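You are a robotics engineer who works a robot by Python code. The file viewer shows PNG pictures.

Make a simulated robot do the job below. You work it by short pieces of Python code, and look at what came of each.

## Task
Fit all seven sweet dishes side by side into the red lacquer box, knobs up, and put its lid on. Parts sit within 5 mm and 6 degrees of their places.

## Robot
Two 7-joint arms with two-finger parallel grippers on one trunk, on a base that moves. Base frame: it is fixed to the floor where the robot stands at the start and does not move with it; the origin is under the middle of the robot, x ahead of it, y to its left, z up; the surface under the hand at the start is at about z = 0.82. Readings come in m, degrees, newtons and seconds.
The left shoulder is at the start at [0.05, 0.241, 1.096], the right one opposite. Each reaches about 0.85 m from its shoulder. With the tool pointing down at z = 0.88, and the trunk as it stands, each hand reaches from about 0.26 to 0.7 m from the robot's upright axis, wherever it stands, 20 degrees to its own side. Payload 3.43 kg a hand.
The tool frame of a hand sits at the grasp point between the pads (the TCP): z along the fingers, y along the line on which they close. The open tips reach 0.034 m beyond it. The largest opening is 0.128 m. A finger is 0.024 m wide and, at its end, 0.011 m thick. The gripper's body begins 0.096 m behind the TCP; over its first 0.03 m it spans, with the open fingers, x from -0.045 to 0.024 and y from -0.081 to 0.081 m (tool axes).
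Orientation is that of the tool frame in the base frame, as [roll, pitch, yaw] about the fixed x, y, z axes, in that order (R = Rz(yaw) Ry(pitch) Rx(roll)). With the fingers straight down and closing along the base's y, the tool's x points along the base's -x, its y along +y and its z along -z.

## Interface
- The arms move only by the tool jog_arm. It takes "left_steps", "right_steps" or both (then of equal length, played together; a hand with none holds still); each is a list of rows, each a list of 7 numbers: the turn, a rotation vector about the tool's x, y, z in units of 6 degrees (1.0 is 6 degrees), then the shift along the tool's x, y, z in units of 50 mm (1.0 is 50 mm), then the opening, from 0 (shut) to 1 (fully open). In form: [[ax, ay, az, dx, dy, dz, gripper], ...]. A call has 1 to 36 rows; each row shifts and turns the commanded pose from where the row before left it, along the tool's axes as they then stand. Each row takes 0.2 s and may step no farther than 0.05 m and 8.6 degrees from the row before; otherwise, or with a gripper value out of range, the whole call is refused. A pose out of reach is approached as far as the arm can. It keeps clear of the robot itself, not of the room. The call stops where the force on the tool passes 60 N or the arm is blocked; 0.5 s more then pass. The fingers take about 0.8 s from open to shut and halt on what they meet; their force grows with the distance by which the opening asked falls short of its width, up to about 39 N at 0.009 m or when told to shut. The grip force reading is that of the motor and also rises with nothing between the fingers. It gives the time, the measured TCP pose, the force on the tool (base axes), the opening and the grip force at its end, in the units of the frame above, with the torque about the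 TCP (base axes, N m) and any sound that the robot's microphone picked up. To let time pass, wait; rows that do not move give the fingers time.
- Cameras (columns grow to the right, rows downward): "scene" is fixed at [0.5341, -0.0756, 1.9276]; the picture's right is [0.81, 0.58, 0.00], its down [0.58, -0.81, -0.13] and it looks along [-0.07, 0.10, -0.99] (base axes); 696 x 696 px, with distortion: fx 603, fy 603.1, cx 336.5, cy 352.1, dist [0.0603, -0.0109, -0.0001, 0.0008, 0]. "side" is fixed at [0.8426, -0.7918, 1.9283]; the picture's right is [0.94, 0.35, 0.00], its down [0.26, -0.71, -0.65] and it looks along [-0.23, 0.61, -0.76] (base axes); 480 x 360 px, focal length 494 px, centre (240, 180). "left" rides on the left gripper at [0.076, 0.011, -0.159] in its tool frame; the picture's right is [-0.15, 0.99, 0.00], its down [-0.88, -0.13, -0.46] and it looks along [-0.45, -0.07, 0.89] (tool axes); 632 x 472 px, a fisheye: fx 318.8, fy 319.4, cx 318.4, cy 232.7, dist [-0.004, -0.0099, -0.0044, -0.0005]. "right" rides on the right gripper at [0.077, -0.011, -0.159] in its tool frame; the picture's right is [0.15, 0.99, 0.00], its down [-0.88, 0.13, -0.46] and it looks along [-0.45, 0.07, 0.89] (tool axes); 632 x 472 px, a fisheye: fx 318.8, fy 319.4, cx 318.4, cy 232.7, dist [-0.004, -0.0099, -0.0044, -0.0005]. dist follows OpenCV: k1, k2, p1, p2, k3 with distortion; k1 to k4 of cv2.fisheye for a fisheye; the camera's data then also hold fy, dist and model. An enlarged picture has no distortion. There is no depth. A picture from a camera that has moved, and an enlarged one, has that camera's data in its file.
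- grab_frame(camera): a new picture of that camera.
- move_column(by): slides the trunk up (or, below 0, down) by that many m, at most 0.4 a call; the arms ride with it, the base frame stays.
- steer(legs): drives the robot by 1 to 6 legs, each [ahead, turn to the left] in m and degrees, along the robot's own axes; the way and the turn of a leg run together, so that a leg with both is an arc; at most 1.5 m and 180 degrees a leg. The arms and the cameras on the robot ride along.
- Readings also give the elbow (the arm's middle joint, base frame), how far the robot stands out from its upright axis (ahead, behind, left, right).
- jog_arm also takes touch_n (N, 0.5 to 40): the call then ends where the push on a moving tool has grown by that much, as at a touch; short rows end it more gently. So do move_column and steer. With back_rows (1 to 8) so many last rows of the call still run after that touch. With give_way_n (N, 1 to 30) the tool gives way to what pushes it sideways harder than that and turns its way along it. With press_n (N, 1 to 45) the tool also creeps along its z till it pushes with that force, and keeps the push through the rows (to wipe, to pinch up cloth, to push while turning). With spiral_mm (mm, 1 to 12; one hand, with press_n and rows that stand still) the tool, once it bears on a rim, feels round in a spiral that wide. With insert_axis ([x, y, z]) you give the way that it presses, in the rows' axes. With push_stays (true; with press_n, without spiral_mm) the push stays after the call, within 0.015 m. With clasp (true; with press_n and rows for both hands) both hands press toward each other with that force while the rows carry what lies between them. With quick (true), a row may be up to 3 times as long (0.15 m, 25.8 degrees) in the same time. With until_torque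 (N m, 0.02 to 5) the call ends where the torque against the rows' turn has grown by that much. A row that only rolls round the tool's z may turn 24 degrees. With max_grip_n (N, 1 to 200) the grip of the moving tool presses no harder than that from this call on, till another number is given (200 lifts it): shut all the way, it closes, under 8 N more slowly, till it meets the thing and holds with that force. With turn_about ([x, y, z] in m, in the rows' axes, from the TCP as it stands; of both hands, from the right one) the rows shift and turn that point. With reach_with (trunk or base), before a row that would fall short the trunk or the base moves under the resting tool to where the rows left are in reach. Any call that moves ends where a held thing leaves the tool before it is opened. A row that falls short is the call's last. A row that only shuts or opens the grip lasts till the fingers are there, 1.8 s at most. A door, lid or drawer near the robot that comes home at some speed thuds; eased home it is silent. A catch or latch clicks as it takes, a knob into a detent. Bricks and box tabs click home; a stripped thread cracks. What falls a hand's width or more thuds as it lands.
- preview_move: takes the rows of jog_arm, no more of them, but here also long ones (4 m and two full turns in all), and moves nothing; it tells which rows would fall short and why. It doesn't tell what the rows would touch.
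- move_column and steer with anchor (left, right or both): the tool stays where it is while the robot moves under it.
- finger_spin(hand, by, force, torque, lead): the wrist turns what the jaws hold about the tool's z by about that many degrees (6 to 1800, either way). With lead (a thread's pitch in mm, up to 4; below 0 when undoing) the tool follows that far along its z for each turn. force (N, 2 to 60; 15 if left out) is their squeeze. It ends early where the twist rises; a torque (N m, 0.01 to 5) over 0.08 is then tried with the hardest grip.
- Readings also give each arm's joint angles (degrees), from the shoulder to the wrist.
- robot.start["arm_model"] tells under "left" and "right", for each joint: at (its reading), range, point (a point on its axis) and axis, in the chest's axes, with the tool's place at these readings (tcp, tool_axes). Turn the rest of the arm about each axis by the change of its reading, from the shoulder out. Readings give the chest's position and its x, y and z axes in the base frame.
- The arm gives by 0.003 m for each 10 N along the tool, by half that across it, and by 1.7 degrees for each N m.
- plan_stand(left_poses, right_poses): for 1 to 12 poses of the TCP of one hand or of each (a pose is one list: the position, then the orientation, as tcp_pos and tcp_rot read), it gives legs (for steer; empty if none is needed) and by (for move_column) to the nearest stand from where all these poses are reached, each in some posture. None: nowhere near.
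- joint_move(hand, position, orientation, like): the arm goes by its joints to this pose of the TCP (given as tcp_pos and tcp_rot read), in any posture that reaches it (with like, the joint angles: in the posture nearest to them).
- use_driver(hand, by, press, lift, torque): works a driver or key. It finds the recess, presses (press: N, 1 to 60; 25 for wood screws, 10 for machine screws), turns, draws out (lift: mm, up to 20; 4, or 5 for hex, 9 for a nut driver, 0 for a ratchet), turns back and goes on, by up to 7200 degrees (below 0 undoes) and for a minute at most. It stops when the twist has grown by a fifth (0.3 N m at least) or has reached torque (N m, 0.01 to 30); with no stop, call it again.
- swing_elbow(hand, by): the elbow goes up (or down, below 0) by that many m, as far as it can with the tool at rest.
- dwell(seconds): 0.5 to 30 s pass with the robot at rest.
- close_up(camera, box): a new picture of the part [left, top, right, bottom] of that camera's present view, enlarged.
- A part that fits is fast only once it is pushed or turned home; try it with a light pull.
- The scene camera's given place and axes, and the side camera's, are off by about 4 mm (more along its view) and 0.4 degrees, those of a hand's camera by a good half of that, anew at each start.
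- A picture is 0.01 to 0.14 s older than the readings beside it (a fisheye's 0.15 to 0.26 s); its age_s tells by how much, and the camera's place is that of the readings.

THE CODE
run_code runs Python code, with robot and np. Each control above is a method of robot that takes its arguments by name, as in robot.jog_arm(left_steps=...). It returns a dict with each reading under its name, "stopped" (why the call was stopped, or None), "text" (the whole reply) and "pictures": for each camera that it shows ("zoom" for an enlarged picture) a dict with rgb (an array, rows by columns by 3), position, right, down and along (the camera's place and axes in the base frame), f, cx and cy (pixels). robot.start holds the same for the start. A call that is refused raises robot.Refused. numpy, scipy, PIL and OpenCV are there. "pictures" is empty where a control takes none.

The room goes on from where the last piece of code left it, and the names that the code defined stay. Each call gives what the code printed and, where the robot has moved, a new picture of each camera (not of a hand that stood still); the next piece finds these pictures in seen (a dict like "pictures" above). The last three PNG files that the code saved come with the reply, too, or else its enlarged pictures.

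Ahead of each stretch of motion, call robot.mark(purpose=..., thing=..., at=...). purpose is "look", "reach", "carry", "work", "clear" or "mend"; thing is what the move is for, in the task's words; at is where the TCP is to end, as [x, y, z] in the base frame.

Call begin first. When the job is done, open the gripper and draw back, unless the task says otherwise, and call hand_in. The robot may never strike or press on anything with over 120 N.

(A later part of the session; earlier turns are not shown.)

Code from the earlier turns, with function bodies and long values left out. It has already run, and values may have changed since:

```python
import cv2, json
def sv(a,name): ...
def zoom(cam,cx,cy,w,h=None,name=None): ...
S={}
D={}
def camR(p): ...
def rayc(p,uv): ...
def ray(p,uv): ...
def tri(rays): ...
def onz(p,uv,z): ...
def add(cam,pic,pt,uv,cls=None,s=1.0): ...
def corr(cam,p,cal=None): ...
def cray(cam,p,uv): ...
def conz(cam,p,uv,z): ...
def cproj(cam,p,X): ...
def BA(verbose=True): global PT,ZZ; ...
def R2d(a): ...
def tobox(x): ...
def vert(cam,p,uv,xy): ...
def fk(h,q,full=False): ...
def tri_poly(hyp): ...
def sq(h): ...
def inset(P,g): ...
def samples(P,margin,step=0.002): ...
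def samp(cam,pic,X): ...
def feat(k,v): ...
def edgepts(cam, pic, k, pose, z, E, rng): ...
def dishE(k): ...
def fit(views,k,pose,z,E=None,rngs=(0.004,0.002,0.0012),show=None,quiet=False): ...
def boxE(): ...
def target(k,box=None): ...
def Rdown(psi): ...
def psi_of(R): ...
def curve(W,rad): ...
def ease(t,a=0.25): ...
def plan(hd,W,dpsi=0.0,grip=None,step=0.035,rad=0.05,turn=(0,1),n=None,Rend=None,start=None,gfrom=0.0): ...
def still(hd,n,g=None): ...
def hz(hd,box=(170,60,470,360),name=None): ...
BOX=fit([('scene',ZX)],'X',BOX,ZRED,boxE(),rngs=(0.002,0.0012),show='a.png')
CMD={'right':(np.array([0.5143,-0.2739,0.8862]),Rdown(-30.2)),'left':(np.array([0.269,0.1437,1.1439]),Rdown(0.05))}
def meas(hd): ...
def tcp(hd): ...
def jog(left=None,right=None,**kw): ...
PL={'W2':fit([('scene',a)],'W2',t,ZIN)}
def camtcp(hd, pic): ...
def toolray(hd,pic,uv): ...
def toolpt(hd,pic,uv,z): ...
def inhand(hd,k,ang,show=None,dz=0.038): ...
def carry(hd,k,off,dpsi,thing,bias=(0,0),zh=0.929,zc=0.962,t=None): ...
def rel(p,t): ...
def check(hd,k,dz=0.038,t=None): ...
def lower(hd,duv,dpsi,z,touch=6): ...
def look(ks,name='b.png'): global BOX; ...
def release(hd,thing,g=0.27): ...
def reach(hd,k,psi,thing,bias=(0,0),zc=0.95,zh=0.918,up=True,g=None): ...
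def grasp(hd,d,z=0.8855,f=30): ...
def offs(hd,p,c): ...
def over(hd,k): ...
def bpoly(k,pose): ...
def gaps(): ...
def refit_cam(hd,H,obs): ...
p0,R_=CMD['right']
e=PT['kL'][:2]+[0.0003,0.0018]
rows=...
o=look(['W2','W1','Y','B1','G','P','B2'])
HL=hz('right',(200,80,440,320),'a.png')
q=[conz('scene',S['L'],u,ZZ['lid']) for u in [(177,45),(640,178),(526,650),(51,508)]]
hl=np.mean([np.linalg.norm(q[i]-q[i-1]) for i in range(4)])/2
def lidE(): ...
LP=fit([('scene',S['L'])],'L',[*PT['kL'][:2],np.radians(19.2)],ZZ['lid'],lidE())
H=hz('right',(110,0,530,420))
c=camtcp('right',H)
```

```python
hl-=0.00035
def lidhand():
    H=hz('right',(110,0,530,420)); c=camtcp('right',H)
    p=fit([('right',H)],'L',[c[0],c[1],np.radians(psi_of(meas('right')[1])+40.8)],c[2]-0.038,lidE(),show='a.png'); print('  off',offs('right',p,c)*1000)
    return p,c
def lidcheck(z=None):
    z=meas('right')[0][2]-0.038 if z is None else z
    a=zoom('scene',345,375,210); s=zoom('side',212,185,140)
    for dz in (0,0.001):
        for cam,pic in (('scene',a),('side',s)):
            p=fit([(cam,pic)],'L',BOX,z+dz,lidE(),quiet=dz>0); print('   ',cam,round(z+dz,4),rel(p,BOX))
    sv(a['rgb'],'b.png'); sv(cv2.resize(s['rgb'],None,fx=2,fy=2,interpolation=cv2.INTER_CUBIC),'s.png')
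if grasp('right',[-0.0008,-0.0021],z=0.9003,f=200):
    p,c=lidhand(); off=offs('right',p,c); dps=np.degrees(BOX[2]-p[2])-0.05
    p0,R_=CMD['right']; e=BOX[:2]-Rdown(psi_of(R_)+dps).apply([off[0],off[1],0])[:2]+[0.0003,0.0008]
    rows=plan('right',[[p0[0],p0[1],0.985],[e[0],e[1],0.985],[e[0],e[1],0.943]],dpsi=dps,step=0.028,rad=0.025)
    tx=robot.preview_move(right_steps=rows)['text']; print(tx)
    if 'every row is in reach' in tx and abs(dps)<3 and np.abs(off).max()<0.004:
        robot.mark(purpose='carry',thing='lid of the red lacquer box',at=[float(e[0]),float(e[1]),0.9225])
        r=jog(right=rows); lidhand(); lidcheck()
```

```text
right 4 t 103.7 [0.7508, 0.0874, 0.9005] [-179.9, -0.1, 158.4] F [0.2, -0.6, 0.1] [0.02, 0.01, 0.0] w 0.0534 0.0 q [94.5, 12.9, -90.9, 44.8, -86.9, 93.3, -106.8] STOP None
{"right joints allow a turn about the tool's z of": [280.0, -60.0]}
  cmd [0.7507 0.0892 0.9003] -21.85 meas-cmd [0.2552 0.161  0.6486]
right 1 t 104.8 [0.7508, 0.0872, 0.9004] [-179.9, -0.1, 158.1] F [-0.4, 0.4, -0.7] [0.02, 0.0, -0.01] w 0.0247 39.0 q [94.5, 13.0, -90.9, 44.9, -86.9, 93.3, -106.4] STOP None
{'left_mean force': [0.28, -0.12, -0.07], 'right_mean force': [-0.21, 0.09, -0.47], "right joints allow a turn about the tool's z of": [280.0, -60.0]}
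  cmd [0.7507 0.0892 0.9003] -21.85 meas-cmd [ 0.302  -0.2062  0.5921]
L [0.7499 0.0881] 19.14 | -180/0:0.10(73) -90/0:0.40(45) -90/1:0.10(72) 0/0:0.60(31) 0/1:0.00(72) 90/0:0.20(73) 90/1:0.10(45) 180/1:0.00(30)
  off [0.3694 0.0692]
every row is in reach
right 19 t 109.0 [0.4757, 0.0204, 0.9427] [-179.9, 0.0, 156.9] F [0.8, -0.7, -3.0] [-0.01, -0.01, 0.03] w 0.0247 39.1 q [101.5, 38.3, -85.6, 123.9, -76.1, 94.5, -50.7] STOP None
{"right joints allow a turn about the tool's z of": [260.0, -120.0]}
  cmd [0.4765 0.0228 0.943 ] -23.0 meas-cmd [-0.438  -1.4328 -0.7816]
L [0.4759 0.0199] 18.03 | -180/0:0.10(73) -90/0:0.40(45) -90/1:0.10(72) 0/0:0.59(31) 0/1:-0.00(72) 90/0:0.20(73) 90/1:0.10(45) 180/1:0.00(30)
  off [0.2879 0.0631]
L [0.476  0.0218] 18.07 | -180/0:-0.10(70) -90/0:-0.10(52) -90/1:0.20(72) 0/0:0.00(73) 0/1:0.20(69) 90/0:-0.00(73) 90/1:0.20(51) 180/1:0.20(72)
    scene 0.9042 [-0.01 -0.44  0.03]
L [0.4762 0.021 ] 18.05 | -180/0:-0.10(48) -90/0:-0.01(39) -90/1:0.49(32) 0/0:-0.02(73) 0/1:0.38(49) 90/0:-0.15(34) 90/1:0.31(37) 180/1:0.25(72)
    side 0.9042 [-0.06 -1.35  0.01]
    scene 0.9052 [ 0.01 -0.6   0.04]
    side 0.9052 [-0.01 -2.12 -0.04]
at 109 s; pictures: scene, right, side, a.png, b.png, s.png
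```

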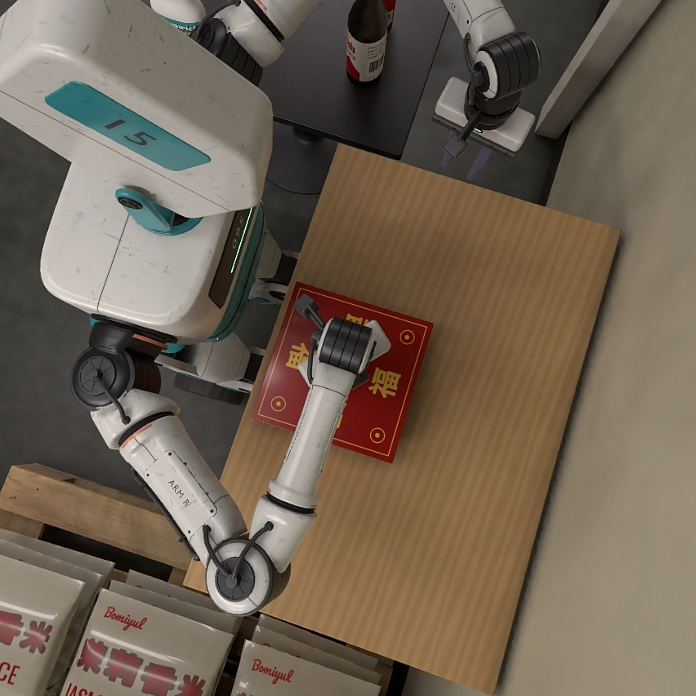

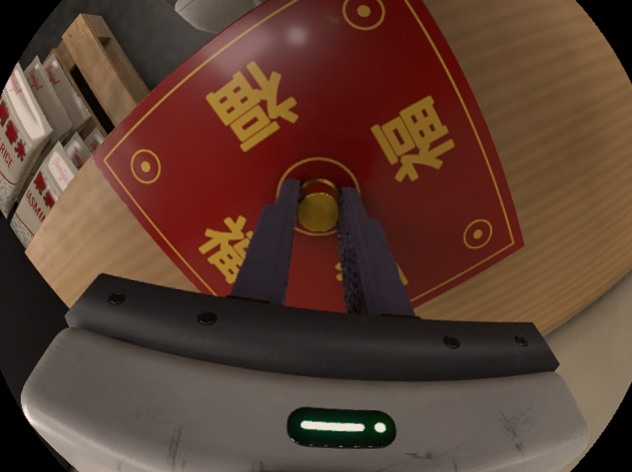

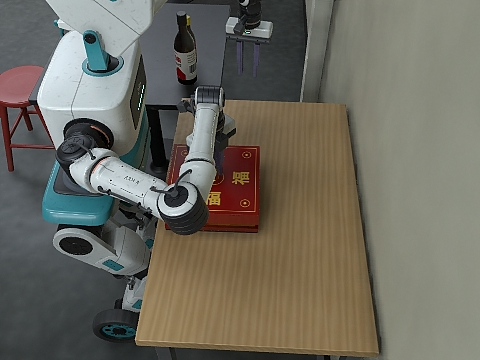

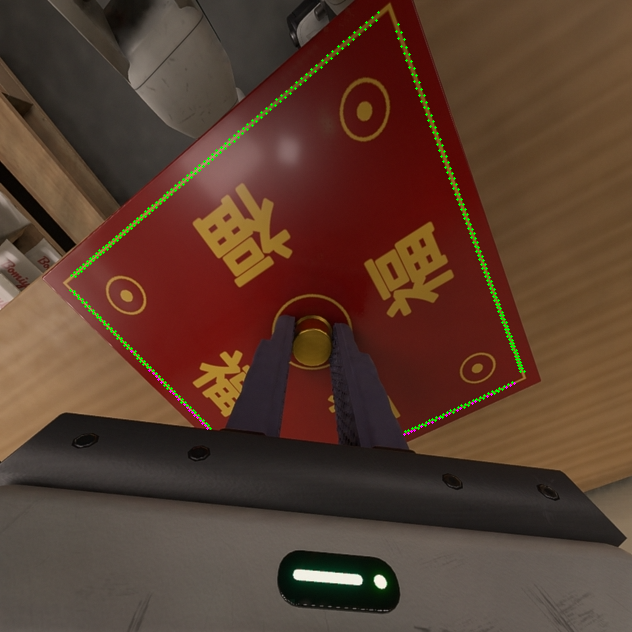

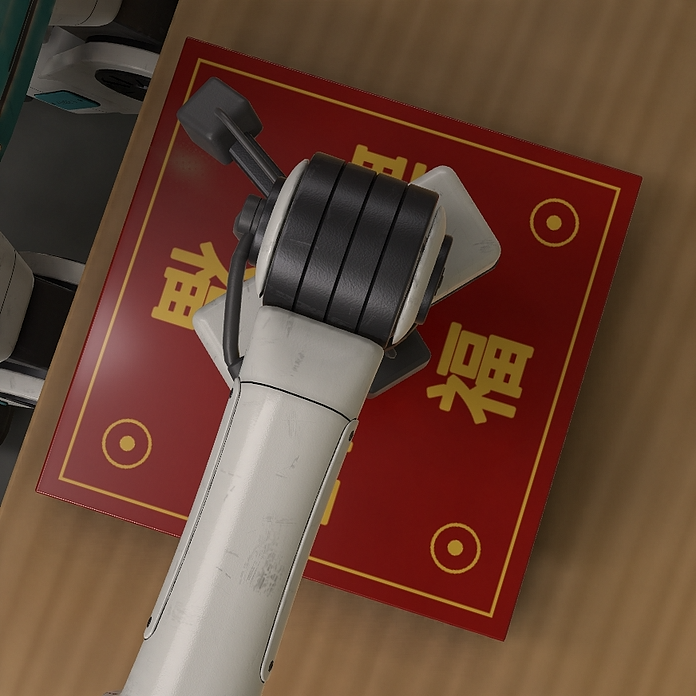

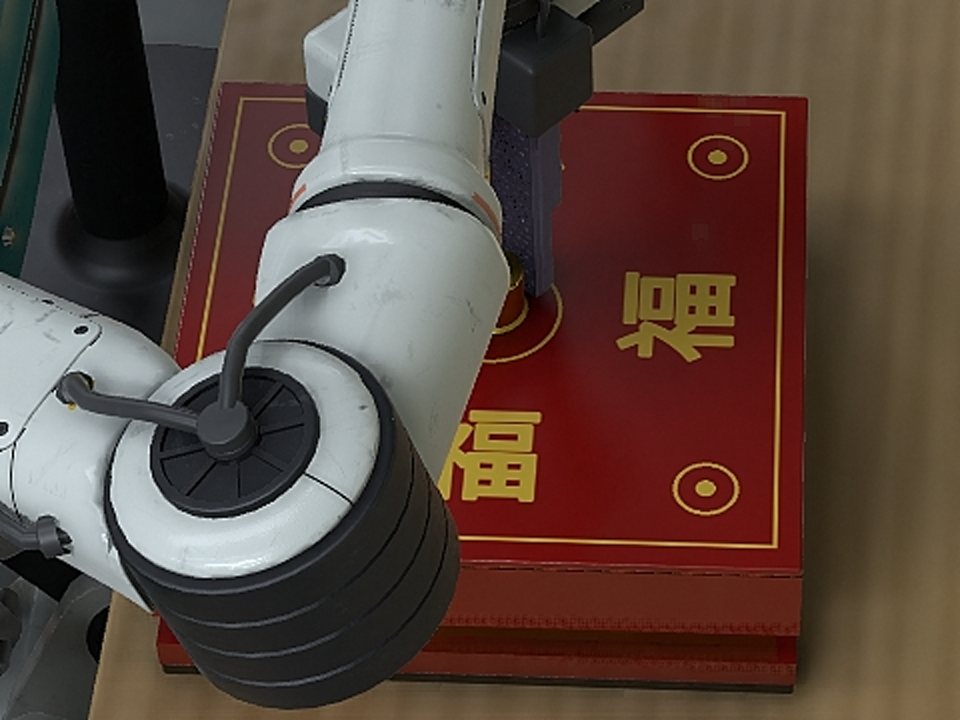

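```python
r=lower('right',(0.2,0.0),0.0,0.9215,touch=10)
lidcheck()
```

```text
right 7 t 110.8 [0.4765, 0.0205, 0.9224] [-179.8, -0.1, 156.8] F [-0.6, -1.2, -1.1] [0.05, 0.11, -0.03] w 0.0247 38.7 q [99.4, 38.5, -87.1, 124.5, -79.0, 93.0, -50.5] STOP None
{"right joints allow a turn about the tool's z of": [250.0, -120.0]}
  cmd [0.4767 0.0229 0.9215] -23.0 meas-cmd [ 0.47   -1.1173  1.4699]
L [0.4764 0.0224] 18.02 | -180/0:-0.00(72) -90/0:-0.00(52) -90/1:0.20(72) 0/0:0.00(73) 0/1:0.10(71) 90/0:0.00(73) 90/1:0.20(51) 180/1:0.20(72)
    scene 0.885 [ 0.55 -0.07 -0.02]
L [0.4766 0.0217] 18.01 | -180/0:-0.00(47) -90/0:0.09(39) -90/1:0.29(34) 0/0:0.01(73) 0/1:0.21(48) 90/0:-0.10(33) 90/1:0.30(38) 180/1:0.20(72)
    side 0.885 [ 0.55 -0.81 -0.03]
    scene 0.886 [ 0.58 -0.19 -0.01]
    side 0.886 [ 0.62 -1.62 -0.06]
at 111 s; pictures: scene, right, side, b.png, s.png
```

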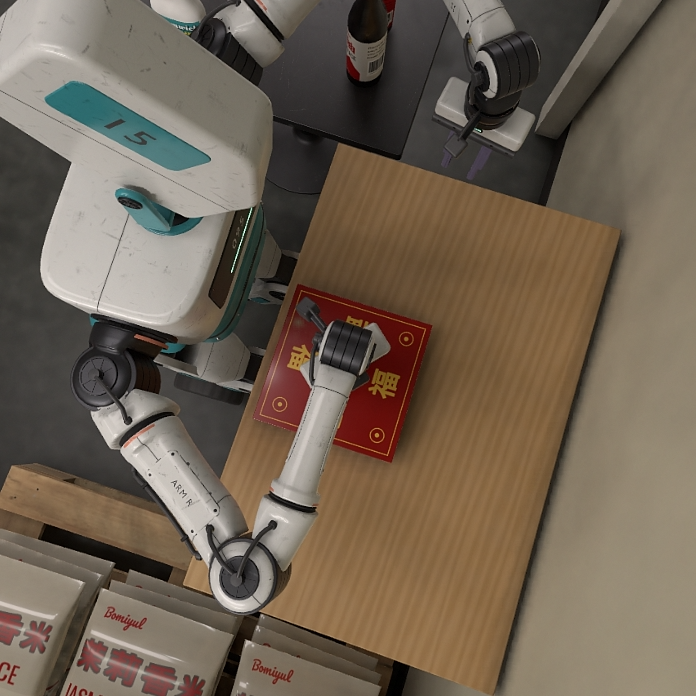

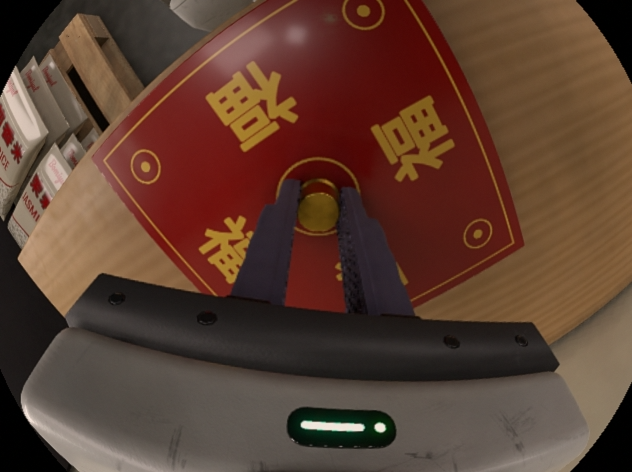

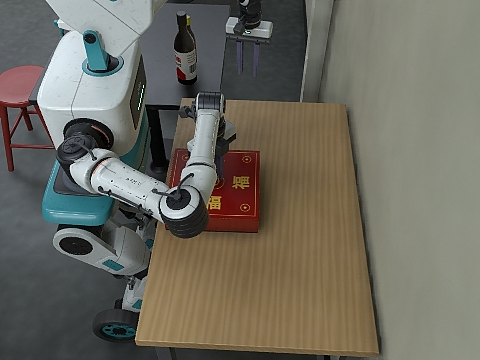

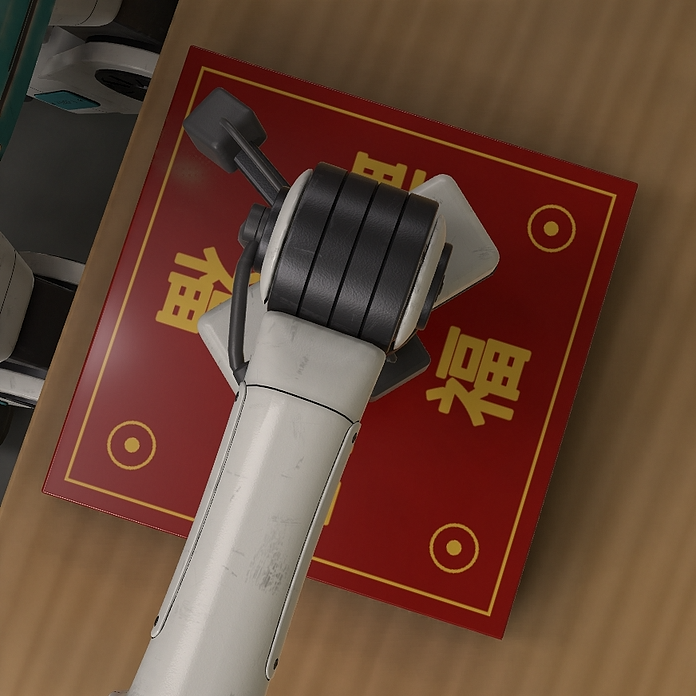

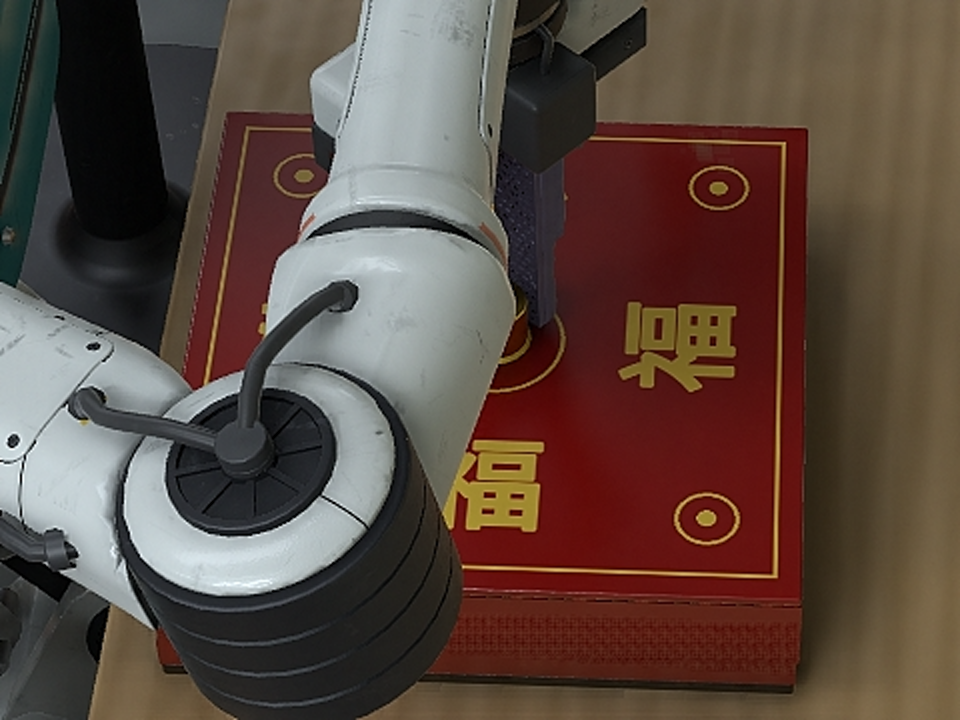

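```python
p0=CMD['right'][0]
robot.mark(purpose='work',thing='lid of the red lacquer box',at=[float(p0[0]),float(p0[1]),0.921])
r=jog(right=plan('right',[[p0[0]-0.0003,p0[1],p0[2]-0.005]],n=3),touch_n=15)
lidcheck(0.883)
```

```text
right 3 t 111.7 [0.4765, 0.0205, 0.9224] [-180.0, 0.0, 156.7] F [-1.1, -2.1, 12.0] [-0.14, 0.18, -0.1] w 0.0247 38.9 q [99.3, 38.5, -87.1, 124.5, -79.1, 93.0, -50.5] STOP None
{"right joints allow a turn about the tool's z of": [250.0, -120.0]}
  cmd [0.4764 0.0229 0.9165] -23.0 meas-cmd [ 0.8245 -1.1612  6.3173]
L [0.4763 0.0226] 18.03 | -180/0:0.20(72) -90/0:0.20(52) -90/1:-0.00(72) 0/0:0.30(73) 0/1:-0.10(71) 90/0:0.20(73) 90/1:-0.10(50) 180/1:-0.00(72)
    scene 0.883 [ 0.5   0.19 -0.01]
L [0.476  0.0232] 18.05 | -180/0:0.20(47) -90/0:0.20(39) -90/1:0.00(34) 0/0:0.20(73) 0/1:-0.00(48) 90/0:0.20(33) 90/1:0.10(38) 180/1:0.05(72)
    side 0.883 [0.43 0.81 0.01]
    scene 0.884 [ 0.53  0.06 -0.01]
    side 0.884 [ 0.5  -0.01 -0.01]
at 112 s; pictures: scene, side, b.png, s.png
```

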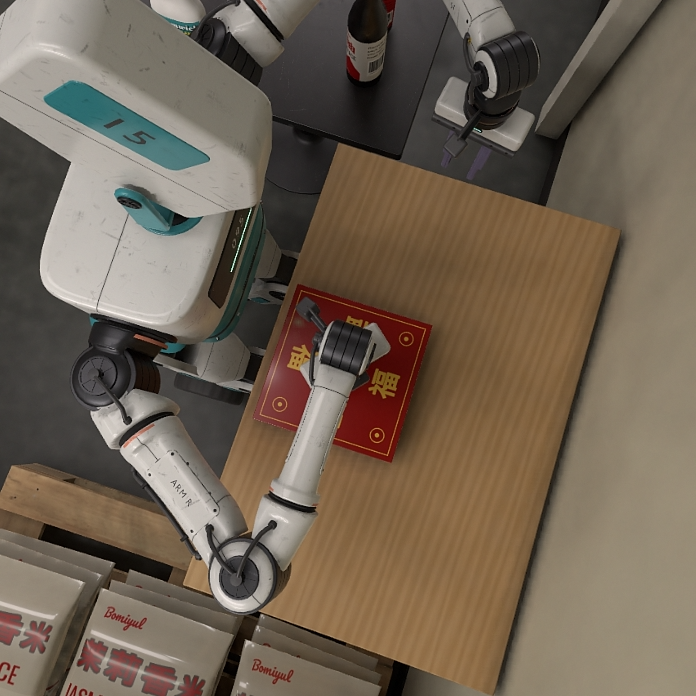

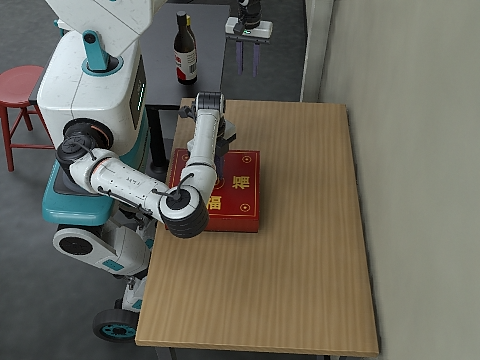

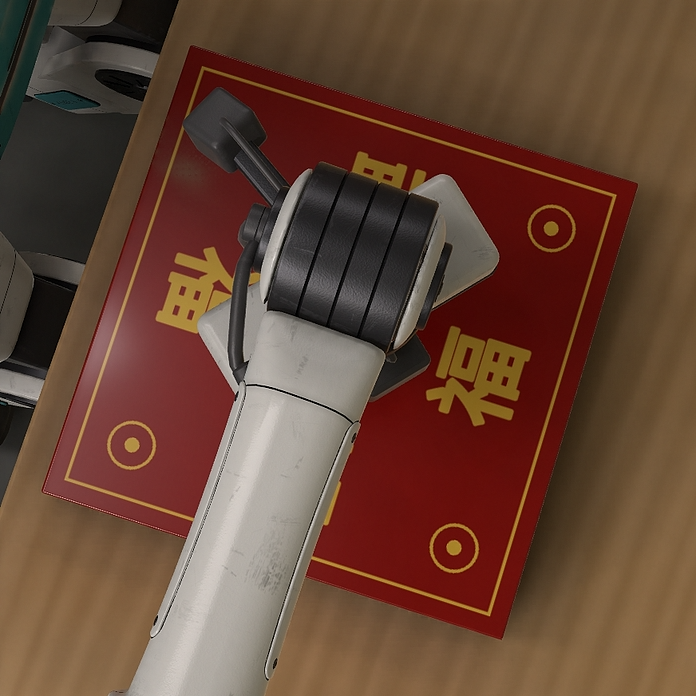

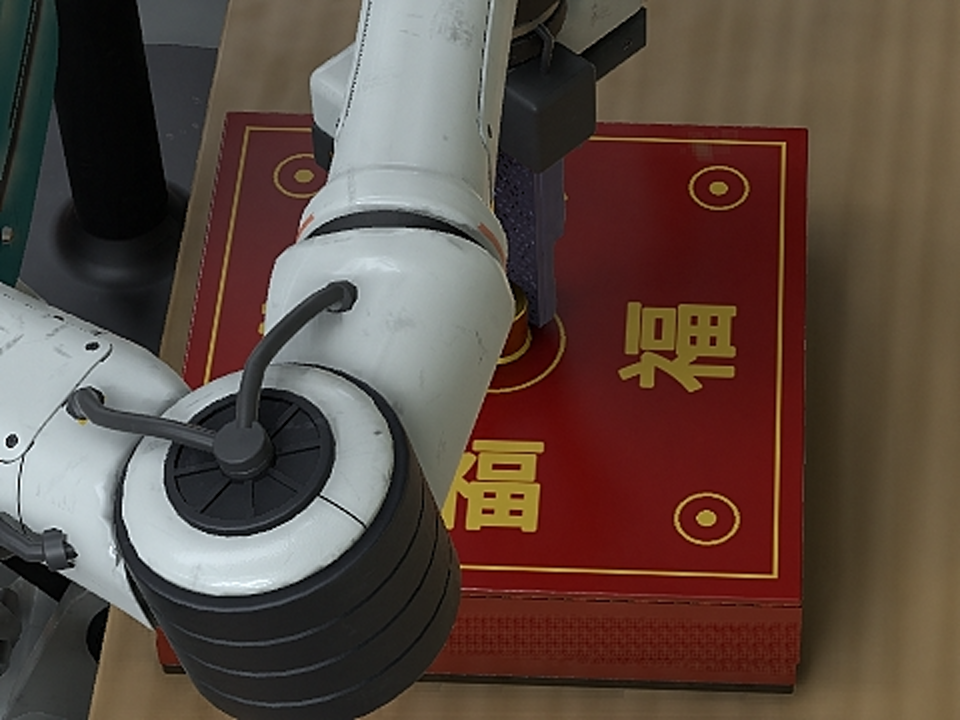

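```python
p0,R_=CMD['right']; p1=p0+[0,0,0.005]
robot.mark(purpose='clear',thing='lid of the red lacquer box',at=[0.56,-0.2,1.02])
rows=[[0,0,0,0,0,-0.1,0.0]]+still('right',1,0.5)+plan('right',[[p1[0],p1[1],1.0],[0.56,-0.2,1.02]],grip=0.5,start=(p1,R_),rad=0.04)
print(robot.preview_move(right_steps=rows)['text'])
r=jog(right=rows); lidcheck(0.884)
hz('right',(380,0,632,252),'a.png')
```

```text
every row is in reach
right 14 t 115.3 [0.5596, -0.2032, 1.0191] [180.0, -0.1, 157.0] F [-0.8, -0.6, 0.1] [0.01, -0.02, 0.02] w 0.0637 0.0 q [104.4, 76.2, -74.1, 117.1, -72.1, 114.5, -92.0] STOP None
{"right joints allow a turn about the tool's z of": [260.0, -80.0]}
  cmd [ 0.56 -0.2   1.02] -23.0 meas-cmd [ 0.1045 -1.4636 -0.7738]
L [0.4763 0.0225] 18.05 | -180/0:0.10(73) -90/0:0.10(73) -90/1:0.10(72) 0/0:0.10(73) 0/1:-0.00(72) 90/0:0.10(73) 90/1:0.10(72) 180/1:0.10(72)
    scene 0.884 [0.5  0.11 0.01]
L [0.4763 0.0224] 18.05 | -180/0:0.00(4) -90/0:0.10(53) -90/1:0.10(31) 0/0:0.10(73) 0/1:0.70(1) 90/0:0.10(31) 90/1:0.10(52) 180/1:0.10(72)
    side 0.884 [0.45 0.05 0.01]
    scene 0.885 [0.53 0.01 0.  ]
    side 0.885 [ 0.44 -0.75 -0.01]
at 115 s; pictures: scene, right, side, b.png, s.png, a.png
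```

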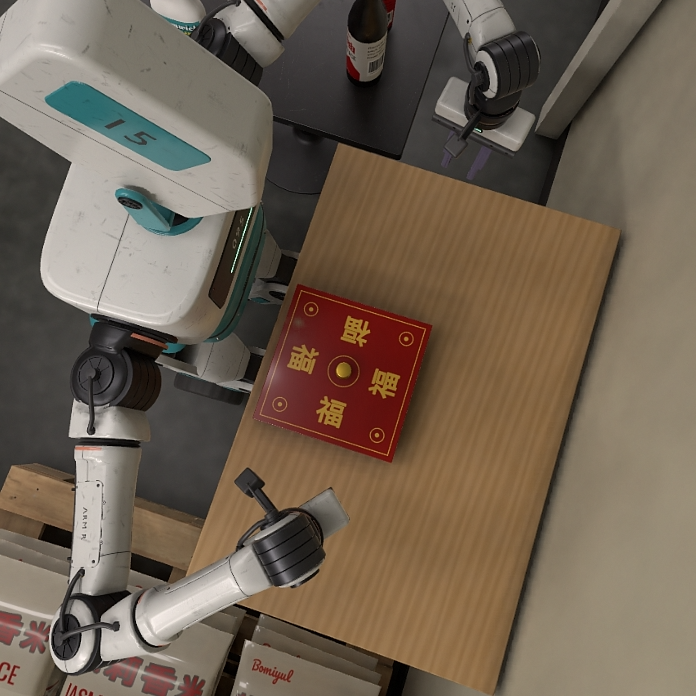

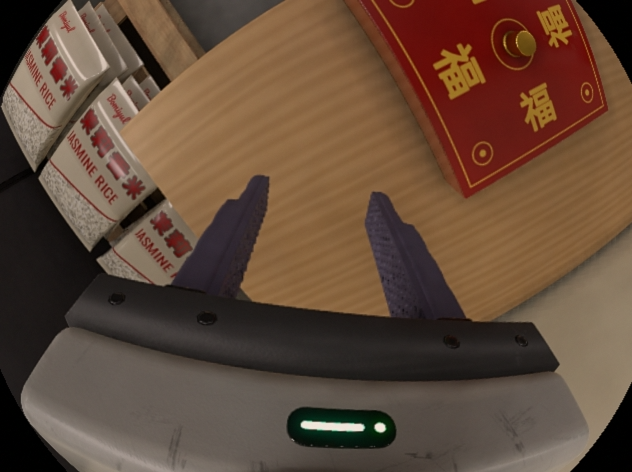

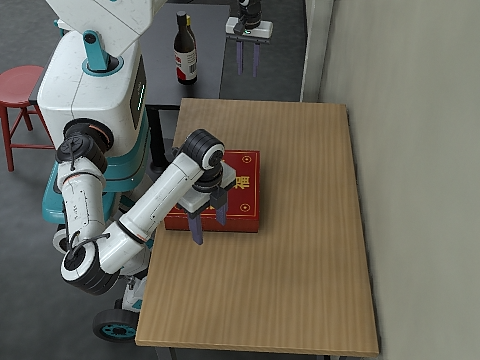

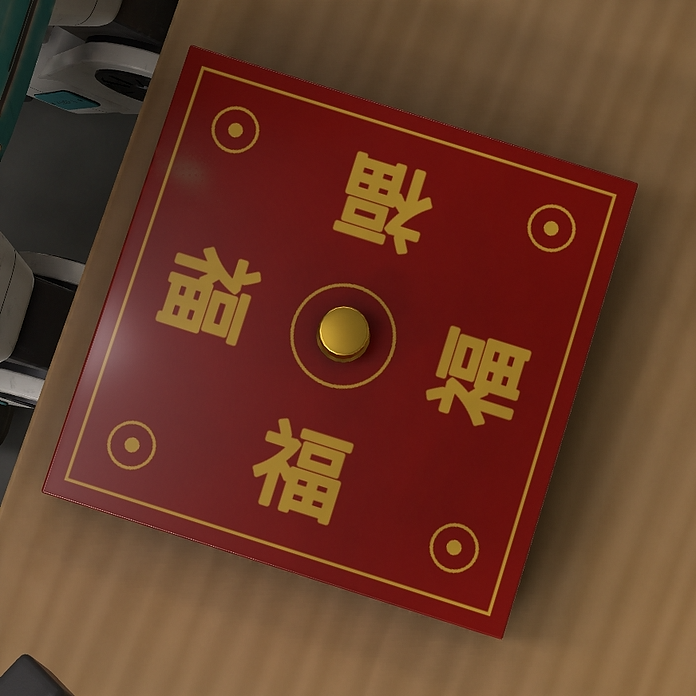

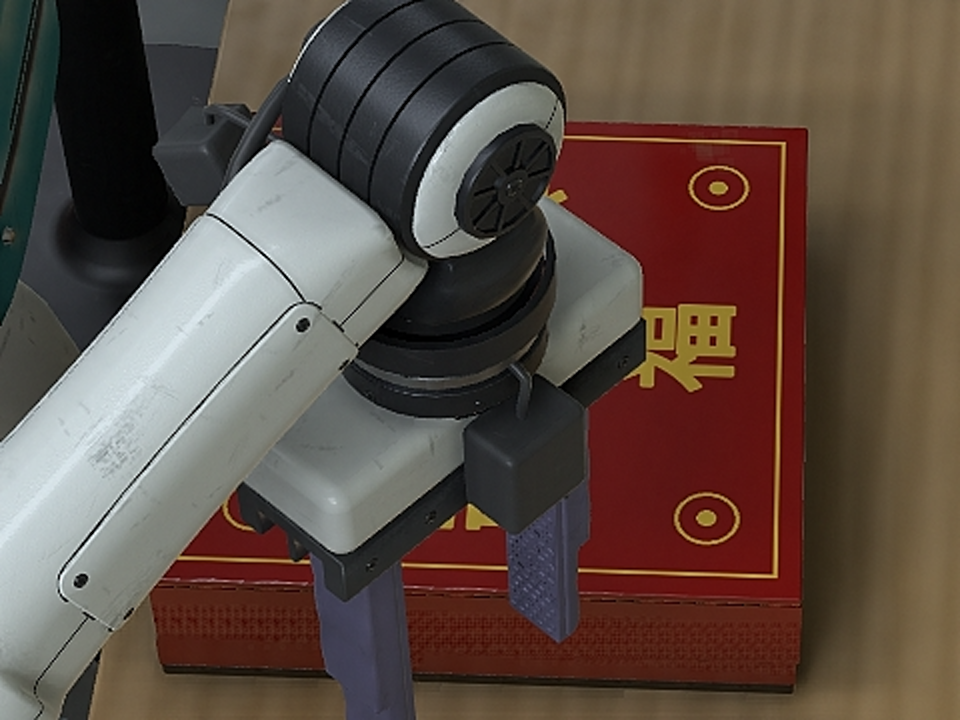

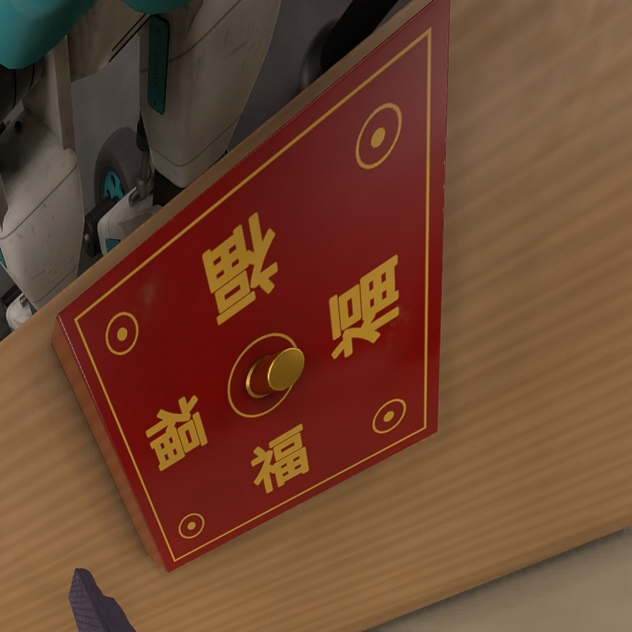

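Request:
hand_in()

```text
Handed in.
```

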